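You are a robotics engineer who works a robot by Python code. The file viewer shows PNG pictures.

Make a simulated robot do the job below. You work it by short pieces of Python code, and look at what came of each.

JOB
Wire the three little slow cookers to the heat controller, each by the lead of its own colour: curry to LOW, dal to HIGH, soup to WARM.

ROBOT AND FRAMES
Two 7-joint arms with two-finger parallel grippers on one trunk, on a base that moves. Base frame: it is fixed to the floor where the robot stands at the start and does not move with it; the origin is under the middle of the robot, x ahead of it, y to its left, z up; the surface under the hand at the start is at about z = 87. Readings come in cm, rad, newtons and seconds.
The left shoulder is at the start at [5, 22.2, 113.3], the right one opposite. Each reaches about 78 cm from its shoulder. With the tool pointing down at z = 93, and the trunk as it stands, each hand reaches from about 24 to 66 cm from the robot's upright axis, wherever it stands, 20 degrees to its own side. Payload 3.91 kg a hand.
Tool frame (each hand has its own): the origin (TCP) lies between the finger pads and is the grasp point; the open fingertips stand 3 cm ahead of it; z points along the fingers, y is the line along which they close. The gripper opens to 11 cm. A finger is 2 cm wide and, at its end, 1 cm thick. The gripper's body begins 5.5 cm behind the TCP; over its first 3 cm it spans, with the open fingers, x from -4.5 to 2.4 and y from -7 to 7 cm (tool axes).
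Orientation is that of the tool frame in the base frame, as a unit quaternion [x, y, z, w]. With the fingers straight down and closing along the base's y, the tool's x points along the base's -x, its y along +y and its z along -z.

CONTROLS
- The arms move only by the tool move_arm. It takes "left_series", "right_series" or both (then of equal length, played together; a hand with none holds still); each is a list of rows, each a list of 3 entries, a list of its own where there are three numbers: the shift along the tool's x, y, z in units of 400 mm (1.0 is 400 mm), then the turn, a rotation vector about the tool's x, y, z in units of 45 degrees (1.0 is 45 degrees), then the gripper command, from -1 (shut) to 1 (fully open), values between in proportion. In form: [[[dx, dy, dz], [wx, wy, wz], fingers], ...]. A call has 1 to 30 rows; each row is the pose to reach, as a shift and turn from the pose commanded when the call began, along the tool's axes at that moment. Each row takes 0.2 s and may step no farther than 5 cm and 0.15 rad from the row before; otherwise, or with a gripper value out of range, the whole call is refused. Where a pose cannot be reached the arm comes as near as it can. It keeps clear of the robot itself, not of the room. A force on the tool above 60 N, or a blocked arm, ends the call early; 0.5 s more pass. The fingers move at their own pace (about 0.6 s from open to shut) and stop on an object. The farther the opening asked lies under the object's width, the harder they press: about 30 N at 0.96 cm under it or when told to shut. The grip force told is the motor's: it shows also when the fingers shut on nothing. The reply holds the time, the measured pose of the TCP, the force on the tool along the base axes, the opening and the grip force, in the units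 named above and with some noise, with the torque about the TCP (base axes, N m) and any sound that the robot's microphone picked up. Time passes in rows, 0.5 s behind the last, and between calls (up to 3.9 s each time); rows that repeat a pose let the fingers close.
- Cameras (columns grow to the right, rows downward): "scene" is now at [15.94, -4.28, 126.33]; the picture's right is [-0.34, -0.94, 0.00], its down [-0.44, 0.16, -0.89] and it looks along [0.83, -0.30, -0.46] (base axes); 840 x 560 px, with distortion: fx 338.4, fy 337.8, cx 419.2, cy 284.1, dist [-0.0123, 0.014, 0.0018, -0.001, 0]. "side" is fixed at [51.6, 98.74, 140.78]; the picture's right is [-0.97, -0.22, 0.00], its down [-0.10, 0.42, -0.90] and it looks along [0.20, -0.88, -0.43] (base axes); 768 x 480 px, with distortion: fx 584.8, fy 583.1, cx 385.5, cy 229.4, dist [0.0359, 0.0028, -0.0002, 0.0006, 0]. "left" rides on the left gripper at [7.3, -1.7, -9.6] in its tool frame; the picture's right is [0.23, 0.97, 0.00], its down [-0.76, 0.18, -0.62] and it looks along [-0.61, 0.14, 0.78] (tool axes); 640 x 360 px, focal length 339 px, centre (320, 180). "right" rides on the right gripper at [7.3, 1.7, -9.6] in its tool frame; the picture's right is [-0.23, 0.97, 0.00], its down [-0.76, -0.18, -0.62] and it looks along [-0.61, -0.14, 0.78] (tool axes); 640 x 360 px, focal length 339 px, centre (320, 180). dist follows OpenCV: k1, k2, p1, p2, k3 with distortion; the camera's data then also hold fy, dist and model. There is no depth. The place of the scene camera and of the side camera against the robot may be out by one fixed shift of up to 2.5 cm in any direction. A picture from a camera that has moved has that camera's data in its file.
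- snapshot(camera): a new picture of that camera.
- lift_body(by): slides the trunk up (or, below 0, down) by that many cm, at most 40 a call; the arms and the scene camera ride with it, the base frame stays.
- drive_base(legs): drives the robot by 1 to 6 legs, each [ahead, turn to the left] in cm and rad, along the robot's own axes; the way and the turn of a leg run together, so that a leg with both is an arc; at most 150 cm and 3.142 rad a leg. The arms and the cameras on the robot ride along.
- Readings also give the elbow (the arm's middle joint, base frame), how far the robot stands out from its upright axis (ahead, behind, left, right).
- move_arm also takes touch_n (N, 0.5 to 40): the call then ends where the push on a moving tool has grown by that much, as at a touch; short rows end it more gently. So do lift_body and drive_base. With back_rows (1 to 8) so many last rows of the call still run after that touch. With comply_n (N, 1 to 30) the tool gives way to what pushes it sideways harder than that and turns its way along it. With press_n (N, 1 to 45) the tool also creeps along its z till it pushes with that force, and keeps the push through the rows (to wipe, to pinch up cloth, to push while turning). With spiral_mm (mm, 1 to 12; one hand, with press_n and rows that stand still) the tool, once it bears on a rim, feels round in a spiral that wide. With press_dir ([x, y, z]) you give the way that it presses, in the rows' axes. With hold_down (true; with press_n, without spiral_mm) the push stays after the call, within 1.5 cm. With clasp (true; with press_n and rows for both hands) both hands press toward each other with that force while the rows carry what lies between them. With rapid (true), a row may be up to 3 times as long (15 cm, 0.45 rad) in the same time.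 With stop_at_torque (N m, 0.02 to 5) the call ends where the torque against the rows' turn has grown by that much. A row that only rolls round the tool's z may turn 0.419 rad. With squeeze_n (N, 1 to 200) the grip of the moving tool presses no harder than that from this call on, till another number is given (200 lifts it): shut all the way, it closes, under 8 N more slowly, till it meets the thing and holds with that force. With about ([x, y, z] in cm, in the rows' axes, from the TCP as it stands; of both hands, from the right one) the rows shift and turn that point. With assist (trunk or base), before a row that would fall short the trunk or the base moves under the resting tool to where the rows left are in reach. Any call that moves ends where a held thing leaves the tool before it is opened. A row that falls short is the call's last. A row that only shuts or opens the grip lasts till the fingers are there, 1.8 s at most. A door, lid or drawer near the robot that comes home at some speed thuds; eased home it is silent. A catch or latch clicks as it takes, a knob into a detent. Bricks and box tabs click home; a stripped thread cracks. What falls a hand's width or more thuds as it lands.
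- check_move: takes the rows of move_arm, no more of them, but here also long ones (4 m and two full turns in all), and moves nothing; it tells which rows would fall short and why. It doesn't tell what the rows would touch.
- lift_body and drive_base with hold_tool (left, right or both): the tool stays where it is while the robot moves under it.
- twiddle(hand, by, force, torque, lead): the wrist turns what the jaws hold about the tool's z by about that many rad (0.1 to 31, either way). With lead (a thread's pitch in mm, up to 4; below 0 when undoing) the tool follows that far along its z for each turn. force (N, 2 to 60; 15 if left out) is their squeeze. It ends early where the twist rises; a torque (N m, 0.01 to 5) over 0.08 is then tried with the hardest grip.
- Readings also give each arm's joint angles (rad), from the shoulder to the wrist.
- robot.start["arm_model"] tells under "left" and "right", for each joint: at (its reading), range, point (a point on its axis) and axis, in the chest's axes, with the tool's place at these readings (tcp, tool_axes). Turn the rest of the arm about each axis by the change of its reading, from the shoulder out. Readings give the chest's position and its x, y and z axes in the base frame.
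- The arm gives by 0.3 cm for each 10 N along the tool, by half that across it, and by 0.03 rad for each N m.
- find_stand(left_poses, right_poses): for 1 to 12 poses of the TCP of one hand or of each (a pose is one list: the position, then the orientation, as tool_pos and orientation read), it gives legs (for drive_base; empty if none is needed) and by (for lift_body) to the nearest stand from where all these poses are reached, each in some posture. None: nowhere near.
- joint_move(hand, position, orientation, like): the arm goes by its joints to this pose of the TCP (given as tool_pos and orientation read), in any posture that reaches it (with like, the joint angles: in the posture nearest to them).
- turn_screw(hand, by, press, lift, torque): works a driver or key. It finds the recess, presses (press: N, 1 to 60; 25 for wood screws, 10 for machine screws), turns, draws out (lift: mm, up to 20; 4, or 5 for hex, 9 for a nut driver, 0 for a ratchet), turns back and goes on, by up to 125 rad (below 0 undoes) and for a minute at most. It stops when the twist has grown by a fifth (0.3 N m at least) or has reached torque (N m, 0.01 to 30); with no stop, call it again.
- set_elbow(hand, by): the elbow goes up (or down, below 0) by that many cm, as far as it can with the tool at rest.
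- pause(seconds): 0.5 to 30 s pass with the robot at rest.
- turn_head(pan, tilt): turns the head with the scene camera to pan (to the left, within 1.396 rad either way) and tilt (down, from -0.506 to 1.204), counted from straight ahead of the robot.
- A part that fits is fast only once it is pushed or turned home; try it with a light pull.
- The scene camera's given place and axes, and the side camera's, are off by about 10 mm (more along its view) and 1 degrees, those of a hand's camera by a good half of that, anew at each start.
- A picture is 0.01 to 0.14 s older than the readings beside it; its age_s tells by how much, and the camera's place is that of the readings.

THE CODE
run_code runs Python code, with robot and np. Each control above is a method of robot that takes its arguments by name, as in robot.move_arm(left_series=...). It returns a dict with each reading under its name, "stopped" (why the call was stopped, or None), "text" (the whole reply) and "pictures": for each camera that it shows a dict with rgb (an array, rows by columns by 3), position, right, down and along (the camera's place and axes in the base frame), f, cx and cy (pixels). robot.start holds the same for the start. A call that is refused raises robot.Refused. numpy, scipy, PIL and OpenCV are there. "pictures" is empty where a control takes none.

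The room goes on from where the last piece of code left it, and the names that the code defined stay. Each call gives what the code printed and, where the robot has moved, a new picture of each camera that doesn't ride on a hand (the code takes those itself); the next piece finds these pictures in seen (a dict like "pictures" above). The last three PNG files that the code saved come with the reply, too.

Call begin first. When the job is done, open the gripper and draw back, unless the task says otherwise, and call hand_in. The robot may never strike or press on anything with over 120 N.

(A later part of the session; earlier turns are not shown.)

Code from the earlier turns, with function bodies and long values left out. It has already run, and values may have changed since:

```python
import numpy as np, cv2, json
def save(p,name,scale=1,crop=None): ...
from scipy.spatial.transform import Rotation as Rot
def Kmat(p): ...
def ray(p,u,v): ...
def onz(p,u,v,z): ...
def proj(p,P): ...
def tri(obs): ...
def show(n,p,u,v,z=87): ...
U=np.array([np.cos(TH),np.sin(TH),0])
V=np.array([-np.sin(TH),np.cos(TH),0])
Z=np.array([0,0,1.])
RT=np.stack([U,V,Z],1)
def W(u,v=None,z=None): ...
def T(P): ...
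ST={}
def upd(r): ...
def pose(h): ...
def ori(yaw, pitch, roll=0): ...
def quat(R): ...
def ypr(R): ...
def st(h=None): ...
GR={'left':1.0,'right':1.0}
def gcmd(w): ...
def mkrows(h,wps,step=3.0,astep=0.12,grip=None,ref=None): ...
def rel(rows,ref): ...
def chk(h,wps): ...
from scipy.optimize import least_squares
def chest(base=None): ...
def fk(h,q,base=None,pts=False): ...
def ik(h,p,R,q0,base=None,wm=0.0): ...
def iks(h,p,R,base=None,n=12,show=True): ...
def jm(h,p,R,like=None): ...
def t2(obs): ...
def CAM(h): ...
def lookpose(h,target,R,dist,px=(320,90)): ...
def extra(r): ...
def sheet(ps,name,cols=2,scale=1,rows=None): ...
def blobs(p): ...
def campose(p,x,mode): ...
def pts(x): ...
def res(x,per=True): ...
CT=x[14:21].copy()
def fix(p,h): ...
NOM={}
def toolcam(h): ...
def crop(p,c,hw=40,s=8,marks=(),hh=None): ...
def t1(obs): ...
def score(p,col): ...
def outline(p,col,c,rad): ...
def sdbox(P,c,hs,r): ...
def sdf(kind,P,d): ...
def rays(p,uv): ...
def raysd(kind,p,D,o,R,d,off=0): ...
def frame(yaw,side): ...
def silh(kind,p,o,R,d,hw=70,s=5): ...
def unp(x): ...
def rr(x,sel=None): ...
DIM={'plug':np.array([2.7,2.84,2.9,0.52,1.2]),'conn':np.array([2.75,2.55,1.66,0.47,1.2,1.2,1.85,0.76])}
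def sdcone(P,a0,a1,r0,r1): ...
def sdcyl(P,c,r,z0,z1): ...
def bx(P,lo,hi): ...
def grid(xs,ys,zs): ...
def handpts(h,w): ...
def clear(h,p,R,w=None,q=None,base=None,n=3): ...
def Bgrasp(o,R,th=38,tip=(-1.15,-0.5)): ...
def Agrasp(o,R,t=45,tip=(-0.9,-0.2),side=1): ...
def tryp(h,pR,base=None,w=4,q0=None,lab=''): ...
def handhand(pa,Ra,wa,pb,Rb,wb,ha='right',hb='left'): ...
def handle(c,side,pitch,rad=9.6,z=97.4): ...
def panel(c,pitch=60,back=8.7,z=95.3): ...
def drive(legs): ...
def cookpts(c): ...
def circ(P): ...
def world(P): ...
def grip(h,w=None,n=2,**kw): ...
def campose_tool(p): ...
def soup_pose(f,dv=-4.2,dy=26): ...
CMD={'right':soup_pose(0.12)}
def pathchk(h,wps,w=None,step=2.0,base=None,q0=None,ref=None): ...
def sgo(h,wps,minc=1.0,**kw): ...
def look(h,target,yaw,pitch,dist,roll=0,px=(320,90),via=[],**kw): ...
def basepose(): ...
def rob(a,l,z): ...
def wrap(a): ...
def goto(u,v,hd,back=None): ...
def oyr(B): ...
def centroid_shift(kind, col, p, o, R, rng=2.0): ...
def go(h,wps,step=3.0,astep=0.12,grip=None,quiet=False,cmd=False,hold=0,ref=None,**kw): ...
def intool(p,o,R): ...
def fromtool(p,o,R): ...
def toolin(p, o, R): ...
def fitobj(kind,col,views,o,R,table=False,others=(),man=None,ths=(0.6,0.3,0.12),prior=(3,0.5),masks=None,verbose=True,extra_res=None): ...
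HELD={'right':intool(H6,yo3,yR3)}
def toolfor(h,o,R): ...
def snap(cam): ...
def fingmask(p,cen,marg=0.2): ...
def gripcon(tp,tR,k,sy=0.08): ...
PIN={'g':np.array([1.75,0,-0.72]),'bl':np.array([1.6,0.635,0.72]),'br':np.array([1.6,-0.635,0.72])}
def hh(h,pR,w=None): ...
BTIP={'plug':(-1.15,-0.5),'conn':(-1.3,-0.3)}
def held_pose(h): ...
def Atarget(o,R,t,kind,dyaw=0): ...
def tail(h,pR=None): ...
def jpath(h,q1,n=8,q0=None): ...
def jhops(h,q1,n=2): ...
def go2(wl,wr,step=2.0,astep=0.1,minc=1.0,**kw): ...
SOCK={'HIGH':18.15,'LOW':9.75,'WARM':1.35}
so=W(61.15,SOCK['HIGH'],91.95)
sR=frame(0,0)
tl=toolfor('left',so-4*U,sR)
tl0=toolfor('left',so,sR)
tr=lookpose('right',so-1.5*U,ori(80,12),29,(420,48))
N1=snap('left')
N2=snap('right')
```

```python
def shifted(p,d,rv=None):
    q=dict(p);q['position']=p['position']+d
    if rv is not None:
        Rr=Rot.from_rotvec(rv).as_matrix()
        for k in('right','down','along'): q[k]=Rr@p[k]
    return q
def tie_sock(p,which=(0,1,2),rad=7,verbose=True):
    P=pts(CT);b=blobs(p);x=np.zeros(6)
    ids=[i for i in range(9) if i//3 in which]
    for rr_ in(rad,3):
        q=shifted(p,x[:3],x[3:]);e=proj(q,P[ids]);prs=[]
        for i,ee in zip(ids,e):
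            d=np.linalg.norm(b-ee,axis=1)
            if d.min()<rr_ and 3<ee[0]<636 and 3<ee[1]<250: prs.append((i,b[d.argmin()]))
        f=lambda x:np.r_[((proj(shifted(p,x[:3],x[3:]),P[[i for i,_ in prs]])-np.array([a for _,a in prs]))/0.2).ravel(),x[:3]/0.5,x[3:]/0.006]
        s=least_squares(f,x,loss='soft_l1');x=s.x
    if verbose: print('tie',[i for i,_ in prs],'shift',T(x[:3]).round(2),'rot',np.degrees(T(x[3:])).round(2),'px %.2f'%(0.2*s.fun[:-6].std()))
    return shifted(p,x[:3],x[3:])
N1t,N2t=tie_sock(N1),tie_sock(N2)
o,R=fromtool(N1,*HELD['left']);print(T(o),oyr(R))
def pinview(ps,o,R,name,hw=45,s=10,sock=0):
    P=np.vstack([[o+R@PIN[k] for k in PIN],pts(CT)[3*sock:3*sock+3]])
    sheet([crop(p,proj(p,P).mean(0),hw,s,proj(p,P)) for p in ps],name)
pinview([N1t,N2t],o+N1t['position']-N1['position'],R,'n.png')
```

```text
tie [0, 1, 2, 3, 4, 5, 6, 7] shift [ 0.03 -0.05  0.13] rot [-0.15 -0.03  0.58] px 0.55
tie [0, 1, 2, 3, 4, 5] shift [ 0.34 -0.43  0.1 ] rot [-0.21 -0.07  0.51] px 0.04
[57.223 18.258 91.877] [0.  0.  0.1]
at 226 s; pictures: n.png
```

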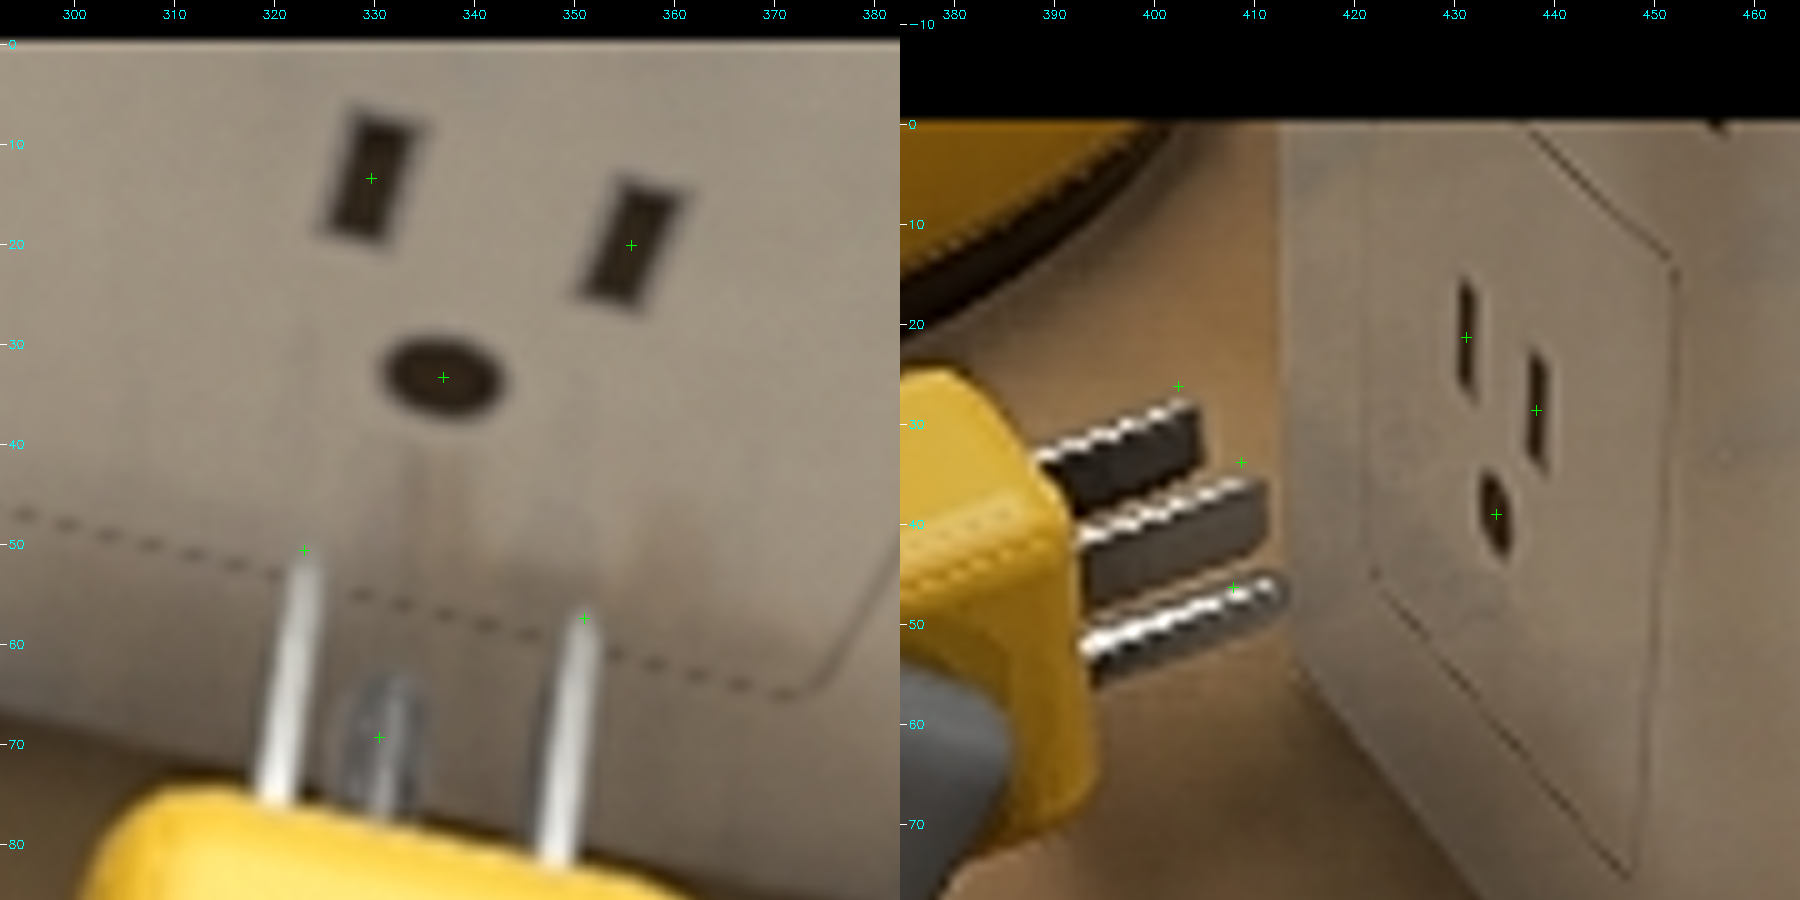

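```python
man1={'bl':(323,50.8),'br':(351,57.4),'g':(330.8,68.5)};man2={'bl':(404.3,27.6),'br':(411.2,35.5),'g':(410.8,47.5)}
for k in PIN: print(k,t1([(N1t,*man1[k]),(N2t,*man2[k])]))
print('holes',T(pts(CT)[:3]))
print('blade lower corner',T(tri([(N2t,411.8,41.8),(N1t,350.3,62)])[0]))
# direction of the near blade's top edge and of the pin in the side view, in the plane v=const
def onv(p,u,v,vv):
    a,d=ray(p,u,v);return T(a+d*(vv-a@V)/(d@V))
print(onv(N2t,393,41.5,17.6),onv(N2t,409,35.8,17.6),onv(N2t,411.6,41.8,17.6));print(onv(N2t,394,53.7,18.22),onv(N2t,410.8,47.5,18.22))
print(T(onz(N1t,319.8,75,92.55)),T(onz(N1t,323,51,92.55)),T(onz(N1t,348.3,81,92.55)),T(onz(N1t,351,58,92.55)))
```

```text
g (array([59.21, 18.17, 91.1 ]), [0.03, 0.03])
bl (array([58.98, 18.82, 92.56]), [0.01, 0.01])
br (array([59.02, 17.53, 92.53]), [0.02, 0.02])
holes [[61.146 18.146 91.198]
 [61.145 18.772 92.375]
 [61.147 17.52  92.375]]
blade lower corner [59.058 17.45  92.078]
[57.63  17.6   92.513] [58.891 17.6   92.538] [59.086 17.6   91.971]
[57.849 18.22  91.037] [59.252 18.22  91.086]
[57.76  18.792 92.55 ] [58.966 18.818 92.55 ] [57.786 17.519 92.55 ] [58.953 17.533 92.55 ]
at 226 s; pictures: none, as the robot has not moved
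```

```python
def campose_tool(p):
    tc=toolcam(p['hand']);Rc=np.stack([tc['right'],tc['down'],tc['along']],1)
    R=np.stack([p['right'],p['down'],p['along']],1)@Rc.T
    return p['position']-R@tc['position'],R
def mkR(yaw,pitch,roll): return RT@Rot.from_euler('ZYX',[yaw,pitch,roll],degrees=True).as_matrix()
PIN={'g':np.array([1.8,0,-0.74]),'bl':np.array([1.6,0.64,0.70]),'br':np.array([1.6,-0.64,0.70])}
def fitpins(views,mans,o,R,prior=(0.5,0.02)):
    def f(x):
        a,B=o+x[:3],Rot.from_rotvec(x[3:]).as_matrix()@R
        return np.concatenate([(proj(p,a+B@PIN[k])-m[k])/0.4 for p,m in zip(views,mans) for k in m]+[x[:3]/prior[0],x[3:]/prior[1]])
    s=least_squares(f,np.zeros(6));x=s.x;a,B=o+x[:3],Rot.from_rotvec(x[3:]).as_matrix()@R
    print('pins fit',T(a).round(2),oyr(B),'px %.2f'%(0.4*s.fun[:-6].std()));return a,B
o,R=fitpins([N1t,N2t],[man1,man2],W(57.4,18.17,91.83),mkR(0.6,-1.2,0),prior=(0.5,0.008))
HELD['left']=intool(N1t,o,R)
so=W(61.146,18.146,91.198+0.755)
go('left',[toolfor('left',so-2.35*U,sR)],ref=campose_tool(N1t),step=0.4,touch_n=3)
robot.pause(seconds=0.5);N3=snap('left');N4=snap('right')
N3t,N4t=tie_sock(N3,(1,)),tie_sock(N4,(0,1))
o,R=fromtool(N3t,*HELD['left']);print(T(o),oyr(R))
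pinview([N3t,N4t],o,R,'n.png',35,12)
```

```text
pins fit [57.4  18.16 91.82] [ 0.6 -0.9 -0. ] px 0.32
left uvz [54.94 18.18 93.3 ] ypr [-1.  37.4 -0.2] F [0.5 0.9 0.6] Tq [ 0.03  0.   -0.02] w 2.66 g 29.9 q [ 1.28  0.81 -1.54  2.05  0.4  -1.28 -1.72] elb [ 29.  45. 107.]
tie [3, 4, 5] shift [-0.02 -0.15 -0.01] rot [-0.07 -0.02  0.09] px 0.06
tie [1, 2, 3, 4, 5] shift [ 0.38 -0.36  0.1 ] rot [-0.03 -0.11  0.45] px 0.13
[58.998 18.036 91.904] [-0.5 -0.3  0.1]
at 228 s; pictures: scene, side, n.png
```

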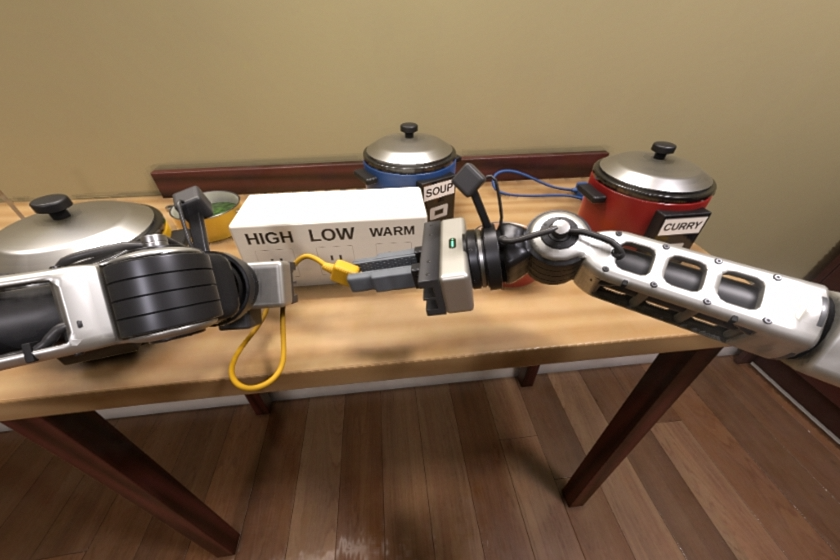

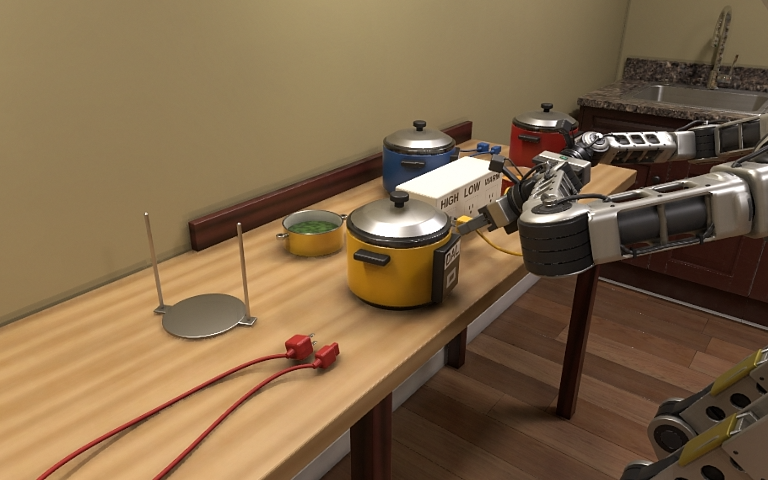

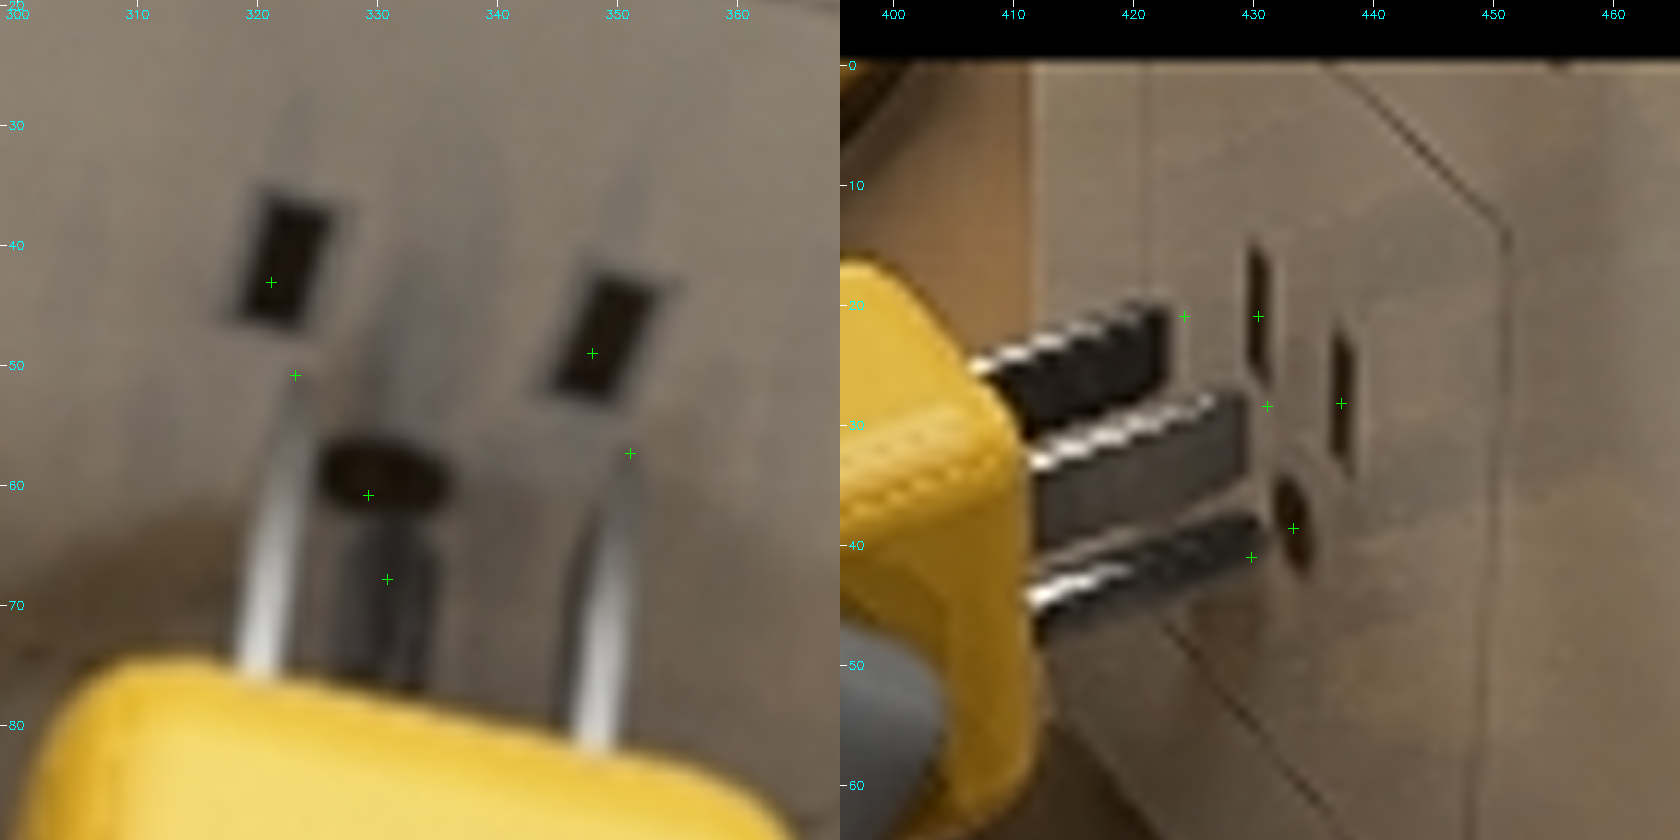

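```python
def nudge(h,d,step=0.15,**kw):
    p,R=pose(h);return go(h,[(p+d,R)],step=step,**kw)
u0=T(pose('left')[0])[0]
ims=[]
r=nudge('left',0.03*V+0.8*U,touch_n=5,hold=2)
ims.append(crop(snap('right'),(425,40),45,6))
if not r['stopped']:
    r=nudge('left',0.6*U,touch_n=5,hold=2)
    ims.append(crop(snap('right'),(425,40),45,6))
print(T(pose('left')[0])[0]-u0)
sheet(ims,'n.png')
```

```text
left uvz [55.83 18.2  93.2 ] ypr [-0.8 37.3 -0.3] F [-1.4  1.3  1. ] Tq [0.03 0.05 0.03] w 2.66 g 29.7 q [ 1.28  0.8  -1.53  2.02  0.41 -1.26 -1.73] elb [ 30.  45. 107.]
left uvz [56.23 18.29 93.25] ypr [-0.8 37.3 -0.3] F [-4.6  2.5  0.2] Tq [0.   0.02 0.09] w 2.66 g 30.1 q [ 1.28  0.79 -1.53  2.    0.41 -1.25 -1.74] elb [ 30.  45. 107.]
1.2868106400976558
at 231 s; pictures: scene, side, n.png
```

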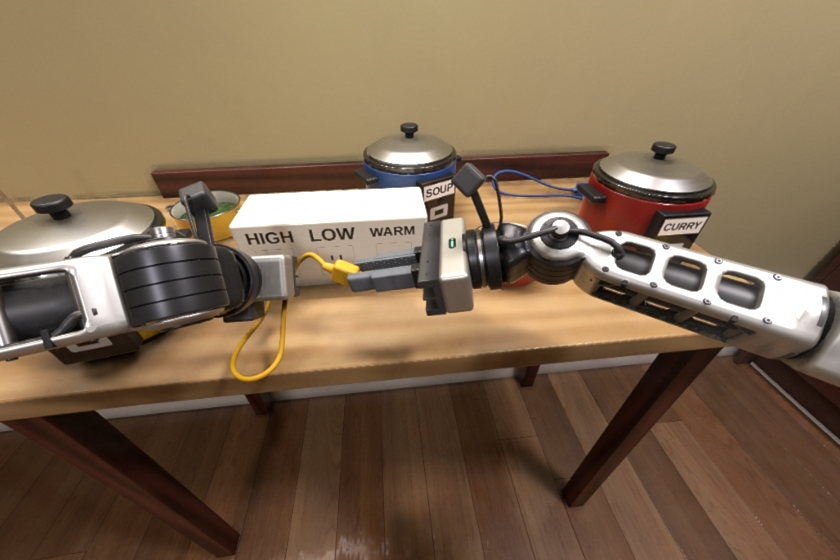

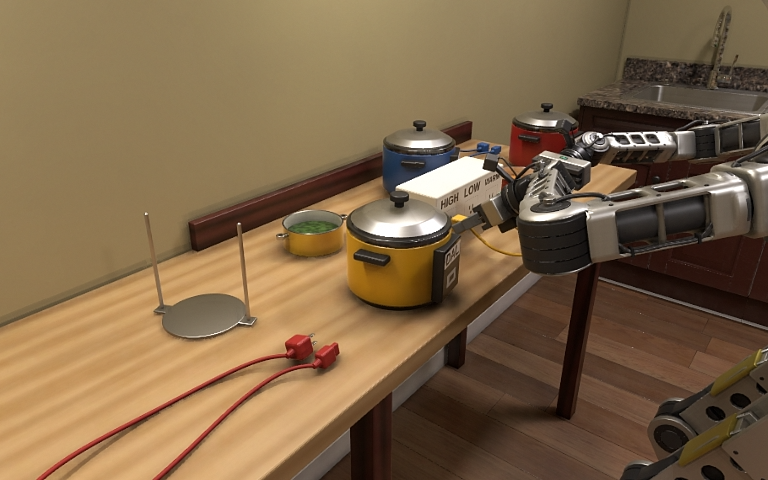

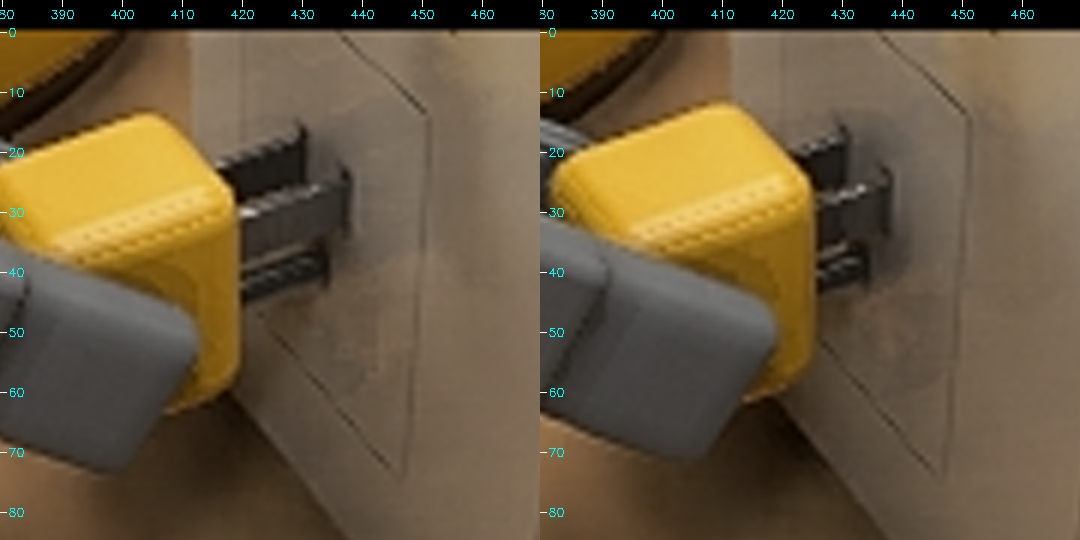

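```python
def sockshift(p,pref,which):
    a=tie_sock(p,which,verbose=False);b=tie_sock(pref,which,verbose=False)
    P=pts(CT)[3*which[0]]
    return proj(a,P)-proj(b,P)
ims=[]
for d in(0.5*U+0.06*V,0.45*U,0.35*U):
    r=nudge('left',d,touch_n=8,hold=2)
    p=snap('right');ims.append(crop(p,(425,40),45,6));print('LOW moved px',sockshift(p,N4,(1,)))
    if r['stopped']: break
print(T(pose('left')[0])[0]-u0)
sheet(ims,'n.png',3)
```

```text
left uvz [56.65 18.25 93.34] ypr [-1.  37.8  0.2] F [-8.1  2.3  0.3] Tq [0.01 0.04 0.02] w 2.66 g 30.1 q [ 1.29  0.79 -1.53  1.98  0.43 -1.24 -1.75] elb [ 30.  45. 107.]
Traceback (most recent call last):
  File "code62", line 3, in sockshift
    a=tie_sock(p,which,verbose=False);b=tie_sock(pref,which,verbose=False)
                                        ~~~~~~~~^^^^^^^^^^^^^^^^^^^^^^^^^^
  File "code58", line 17, in tie_sock
    s=least_squares(f,x,loss='soft_l1');x=s.x
  File "code58", line 16, in <lambda>
    f=lambda x:np.r_[((proj(shifted(p,x[:3],x[3:]),P[[i for i,_ in prs]])-np.array([a for _,a in prs]))/0.2).ravel(),x[:3]/0.5,x[3:]/0.006]
                       ~~~~^^^^^^^^^^^^^^^^^^^^^^^^^^^^^^^^^^^^^^^^^^^^^^
  File "code2", line 18, in proj
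    return uv[:,0].squeeze()
           ~~^^^^^
TypeError: 'NoneType' object is not subscriptable
at 233 s; pictures: scene, side
```

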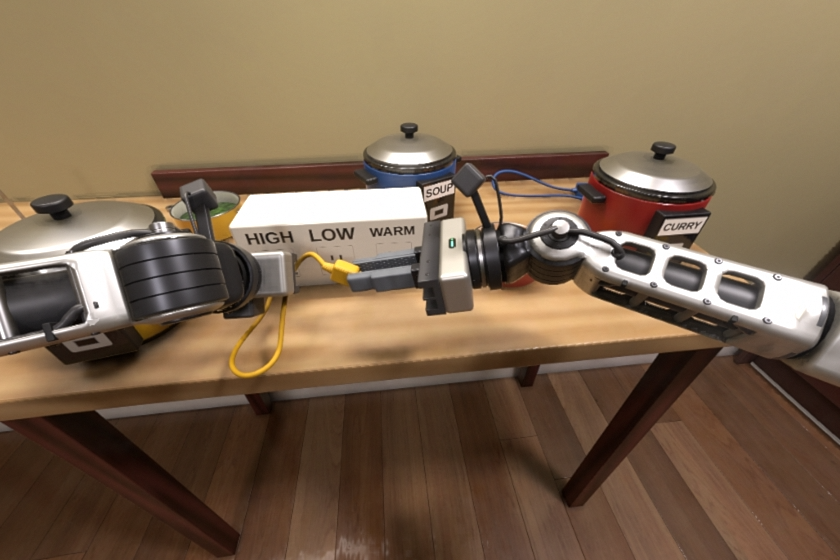

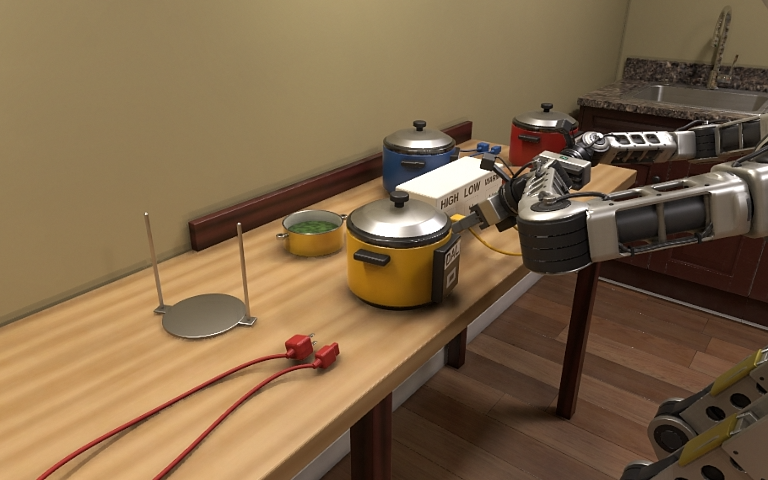

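```python
def patchshift(p,pref,c,hw=22):
    a=p['rgb'].mean(2).astype(np.float32);b=pref['rgb'].mean(2).astype(np.float32);x,y=int(c[0]),int(c[1])
    t=b[y-hw:y+hw,x-hw:x+hw];m=12;s=a[max(0,y-hw-m):y+hw+m,x-hw-m:x+hw+m]
    r=cv2.matchTemplate(cv2.resize(s,None,fx=4,fy=4,interpolation=cv2.INTER_CUBIC),cv2.resize(t,None,fx=4,fy=4,interpolation=cv2.INTER_CUBIC),cv2.TM_CCOEFF_NORMED)
    _,v,_,l=cv2.minMaxLoc(r);return np.array([l[0]/4-m,l[1]/4-(y-hw-max(0,y-hw-m))]),round(v,2)
print(patchshift(p,N4,(495,90)))
for d in(0.4*U+0.04*V,0.35*U):
    r=nudge('left',d,touch_n=8,hold=2)
    p=snap('right');ims.append(crop(p,(425,40),45,6));print('LOW moved px',patchshift(p,N4,(495,90)))
    if r['stopped']: break
print(T(pose('left')[0])[0]-u0)
sheet(ims,'n.png',3)
```

```text
(array([0., 0.]), 0.97)
left uvz [56.81 18.22 93.24] ypr [-0.7 38.   0.1] F [-12.7   2.9   0.4] Tq [0.11 0.09 0.15] w 2.66 g 30.1 q [ 1.29  0.79 -1.53  1.97  0.44 -1.23 -1.76] elb [ 30.  44. 107.]
LOW moved px (array([0.5 , 0.25]), 0.96)
>> stopped in row 5 (left hand): the force on the tool changed by as much as was asked; the commanded pose now lies on the row's line, as far along as the tool got ["stopped in row 5 (left hand): the force on the tool changed by as much as was asked; the commanded pose now lies on the row's line, as far along as the tool got"]
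left uvz [57.12 18.32 93.24] ypr [-1.1 38.   0. ] F [-2.5  0.9 -0.5] Tq [ 0.05 -0.01 -0.07] w 2.66 g 29.5 q [ 1.29  0.79 -1.52  1.96  0.44 -1.22 -1.77] elb [ 30.  44. 107.]
LOW moved px (array([ 0.75, -2.  ]), 0.94)
2.177899417076958
at 235 s; pictures: scene, side, n.png
```

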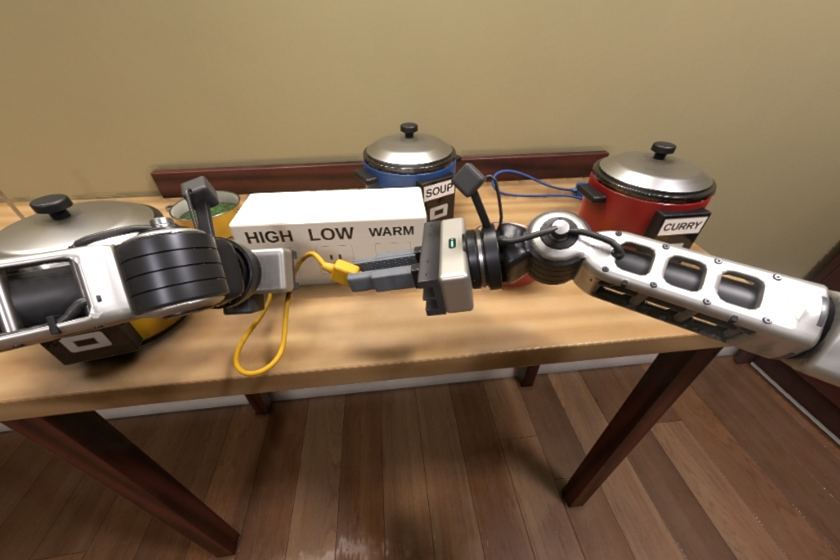

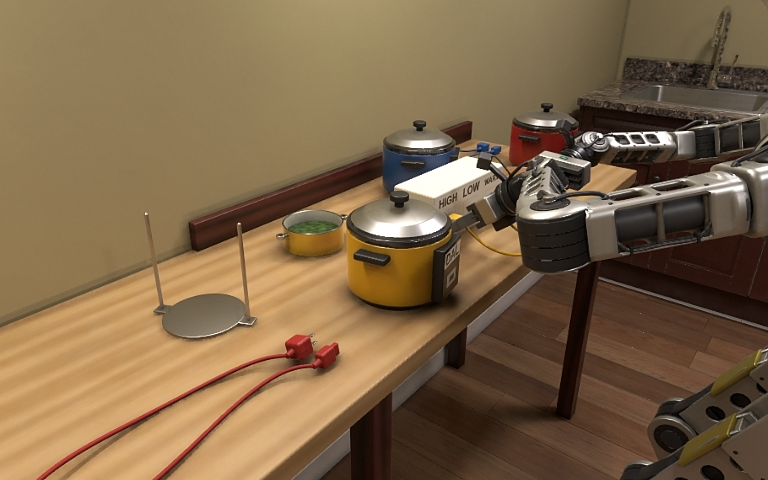

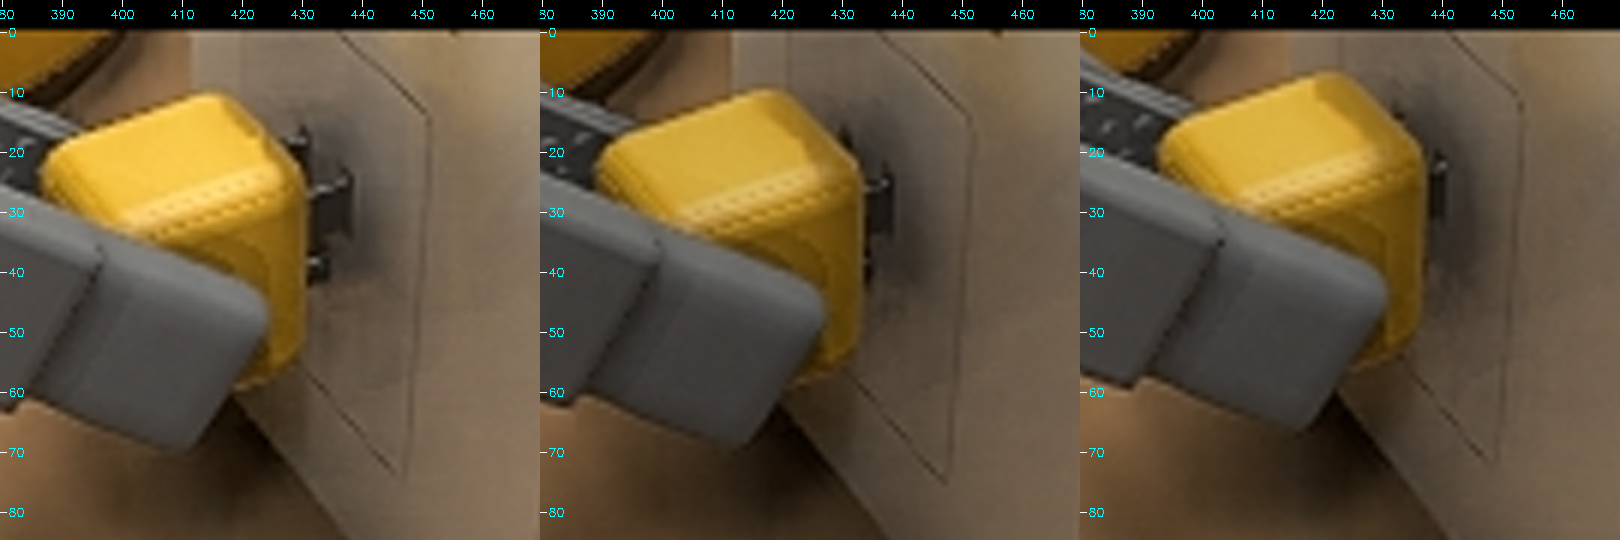

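```python
N5=snap('left')
grip('left',4.4,3)
p,R=pose('left');go('left',[(p-4*R[:,2],R)],step=0.8)
N6=snap('left')
sgo('left',[(p-7*R[:,2]+Z*6,R)],step=1.5,grip=gcmd(4.4))
N7=snap('right')
sheet([crop(N5,(330,95),70,4),crop(N6,(330,70),70,4),crop(N7,(400,70),70,4)],'n.png',3)
del HELD['left']
```

```text
left uvz [54.04 18.17 95.71] ypr [-1.  37.9  0. ] F [-1.6  0.5 -0.4] Tq [-0.   -0.02 -0.01] w 4.39 g 0.1 q [ 1.32  0.83 -1.5   2.11  0.48 -1.32 -1.75] elb [ 29.  46. 108.]
path left err 0.00 margin 0.29 [(4.5, 'ctrl:fin'), (5.3, 'dal:fin'), (6.3, 'dal:body'), (7.5, 'table:fin')] qend [ 1.66  0.88 -1.6   2.23  0.74 -1.39 -1.71]
left uvz [ 51.79  18.51 103.52] ypr [-1.2 37.9  0.1] F [ 0.5  0.5 -0.2] Tq [-0.03 -0.03 -0.01] w 4.39 g 0.1 q [ 1.47  0.87 -1.39  2.22  0.7  -1.47 -1.81] elb [ 29.  47. 111.]
at 239 s; pictures: scene, side, n.png
```

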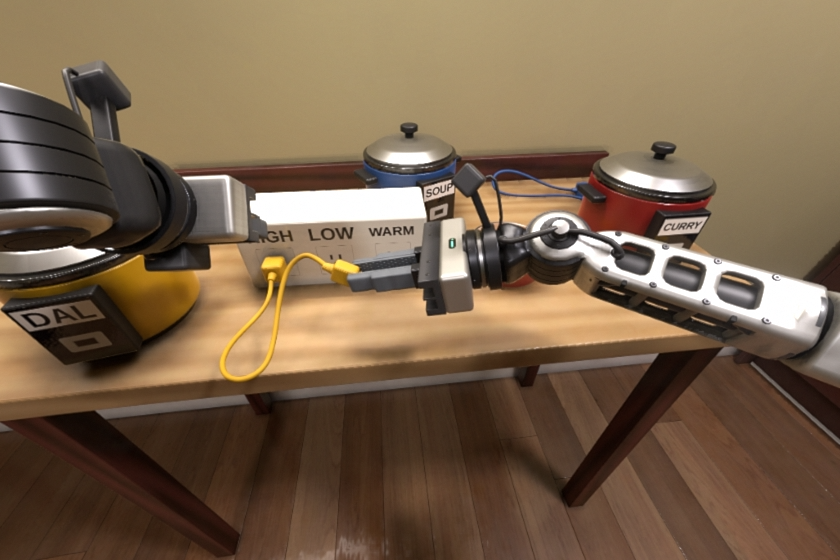

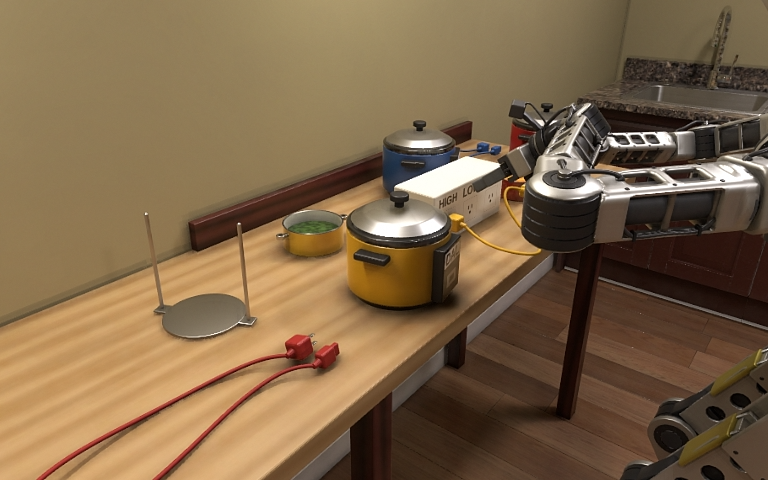

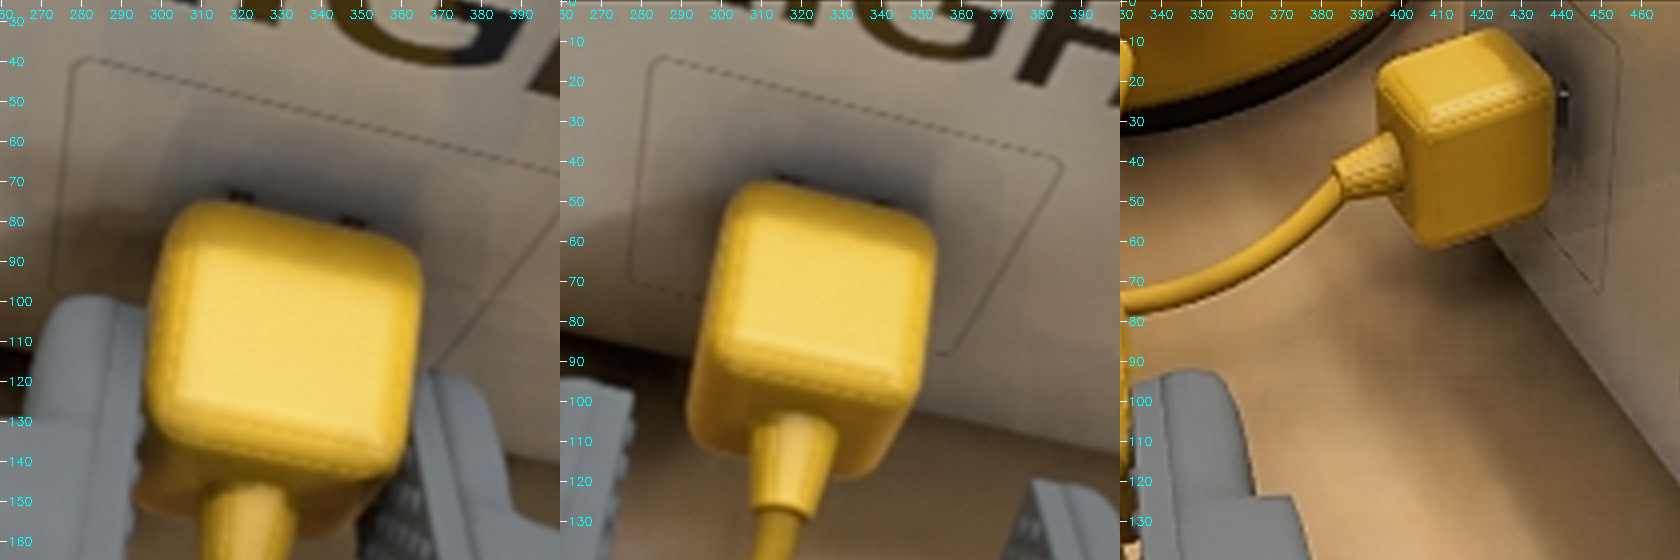

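```python
ho,hR=W(47,-8,102),frame(-95,1)
tr=toolfor('right',ho,hR)
pathchk('right',[(pose('right')[0]+Z*3-V*3,pose('right')[1]),tr])
pb,Rb=Bgrasp(ho,hR,38,BTIP['conn'])
for d in(0,6,10): tryp('left',(pb-d*Rb[:,2],Rb))
print(handhand(*tr,1.6,pb,Rb,2.5),handhand(*tr,1.6,pb,Rb,4))
sgo('right',[(pose('right')[0]+Z*3-V*3,pose('right')[1]),tr],step=1.5)
sgo('left',[(W(50,20,112),ori(-20,30))])
```

```text
path right err 0.00 margin 0.67 [(5.6, 'ctrl:body'), (7.6, 'rbowl:body'), (8.5, 'table:body'), (9.1, 'ctrl:fin')] qend [ 1.25  1.01 -1.15  1.84 -1.    1.03 -0.86]
 left [ 45.8  -4.2 102. ] [-95.   0. -90.] q [ 1.63  0.52 -2.06  2.09 -0.71 -0.74 -2.49] err 0.00 m 0.42 elb [ 35.  38. 114.] [(7.9, 'table:body'), (11.2, 'table:fin'), (12.5, 'table:wrist')]
 left [ 42.5   0.8 102. ] [-95.   0. -90.] q [ 1.58  0.74 -2.05  2.28 -0.78 -0.7  -2.57] err 0.00 m 0.24 elb [ 31.  44. 113.] [(8.2, 'table:body'), (11.4, 'table:fin'), (14.2, 'dal:fore')]
 left [ 40.3   4.2 102. ] [-95.   0. -90.] q [ 1.5   0.91 -2.01  2.38 -0.84 -0.63 -2.61] err 0.00 m 0.13 elb [ 28.  47. 111.] [(8.9, 'table:body'), (12.0, 'table:fin'), (15.7, 'table:wrist')]
(np.float64(0.58), np.float64(7.05)) (np.float64(1.08), np.float64(6.64))
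path right err 0.00 margin 0.67 [(5.6, 'ctrl:body'), (7.6, 'rbowl:body'), (8.5, 'table:body'), (9.1, 'ctrl:fin')] qend [ 1.25  1.01 -1.15  1.84 -1.    1.03 -0.86]
right uvz [ 46.52  -9.62 103.43] ypr [85.  33.8  0.2] F [-0.4  0.6 -0.7] Tq [-0.03  0.05 -0.01] w 1.59 g 30.2 q [ 1.3   1.02 -1.22  1.85 -0.98  1.   -0.86] elb [ 24. -44. 110.]
path left err 0.00 margin 0.22 [(7.0, 'dal:fin'), (8.7, 'ctrl:fin'), (9.8, 'dal:body'), (15.5, 'table:fin')] qend [ 1.71  1.14 -1.4   2.29  0.99 -1.08 -2.15]
left uvz [ 49.8   20.21 112.27] ypr [-19.9  29.8   0.1] F [-0.9  0.8 -0.2] Tq [-0.01  0.03 -0.06] w 4.39 g 0.1 q [ 1.57  1.13 -1.23  2.3   0.98 -1.13 -2.19] elb [ 23.  51. 114.]
at 244 s; pictures: scene, side
```

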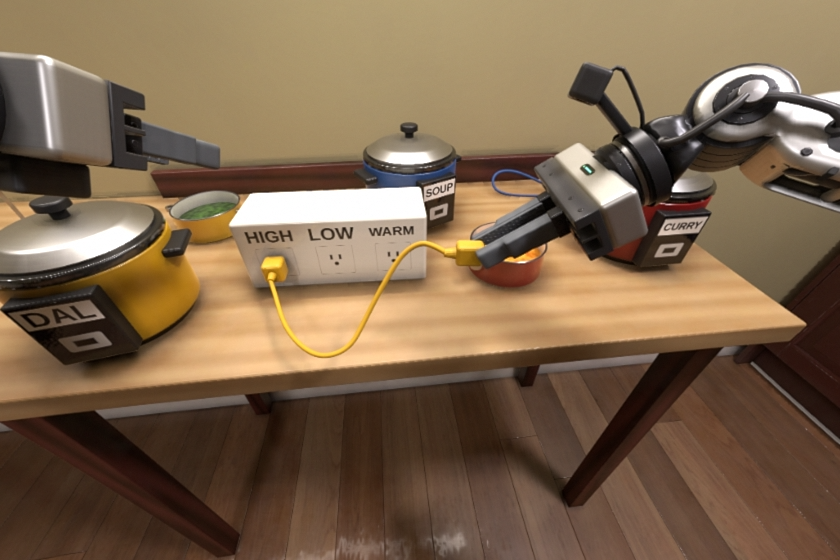

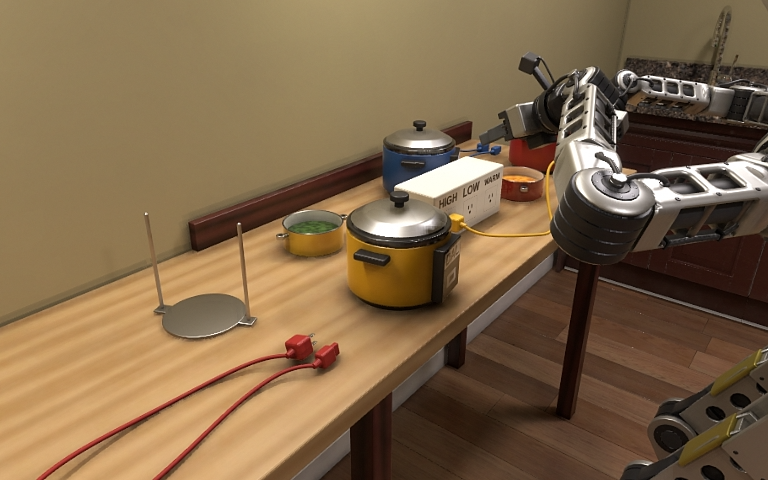

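```python
r=upd(robot.drive_base(legs=[[-6,0]],hold_tool='right'));print(r['stopped'],extra(r))
ho,hR=held_pose('right');pb,Rb=Bgrasp(ho,hR,38,BTIP['conn'])
wps=[(pb-12*Rb[:,2]-U*2+Z*4,Rb),(pb-5*Rb[:,2]-U*1,Rb)]
print([hh('left',w) for w in wps])
sgo('left',wps,step=2,grip=gcmd(4.6))
robot.pause(seconds=0.5);K1=snap('left');K2=snap('right')
ho,hR=fromtool(K2,*HELD['right'])
ms=[fingmask(p,ho-1.3*hR[:,0]) for p in(K1,K2)]
o1,R1=fitobj('conn','yellow',[K1,K2],ho,hR,prior=(1,0.08),masks=ms,ths=(0.5,0.3,0.15),extra_res=gripcon(*campose_tool(K2),2,0.15))
print(toolin(K1,o1,R1)[0],toolin(K2,o1,R1))
sheet([silh('conn',p,o1,R1,DIM['conn'],90,4) for p in(K1,K2)],'k.png')
```

```text
None []
[(np.float64(11.74), np.float64(15.28)), (np.float64(4.56), np.float64(10.11))]
path left err 0.00 margin 0.03 [(8.4, 'table:body'), (11.3, 'table:fin'), (14.7, 'dal:fin'), (14.7, 'table:wrist')] qend [ 1.54  0.7  -1.97  2.08 -0.86 -0.56 -2.43]
left uvz [ 41.86   0.2  102.11] ypr [ 10.5  -0.6 -89.7] F [0.5 0.  0.9] Tq [ 0.02 -0.04 -0.02] w 4.61 g 0.1 q [ 1.31  0.74 -1.7   2.08 -0.7  -0.43 -2.72] elb [ 25.  44. 107.]
conn at [ 46.76  -7.59 101.96] yaw/pitch/roll [-95.1  -0.8  89.9] n 202 rms 0.046 off [-0.08 -0.03 -0.06]
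[-4.941  0.375  3.574] (array([-0.513, -0.127,  0.028]), array([[-0.546, -0.002, -0.838],
       [ 0.838,  0.002, -0.546],
       [ 0.003, -1.   ,  0.001]]))
at 251 s; pictures: scene, side, k.png
```

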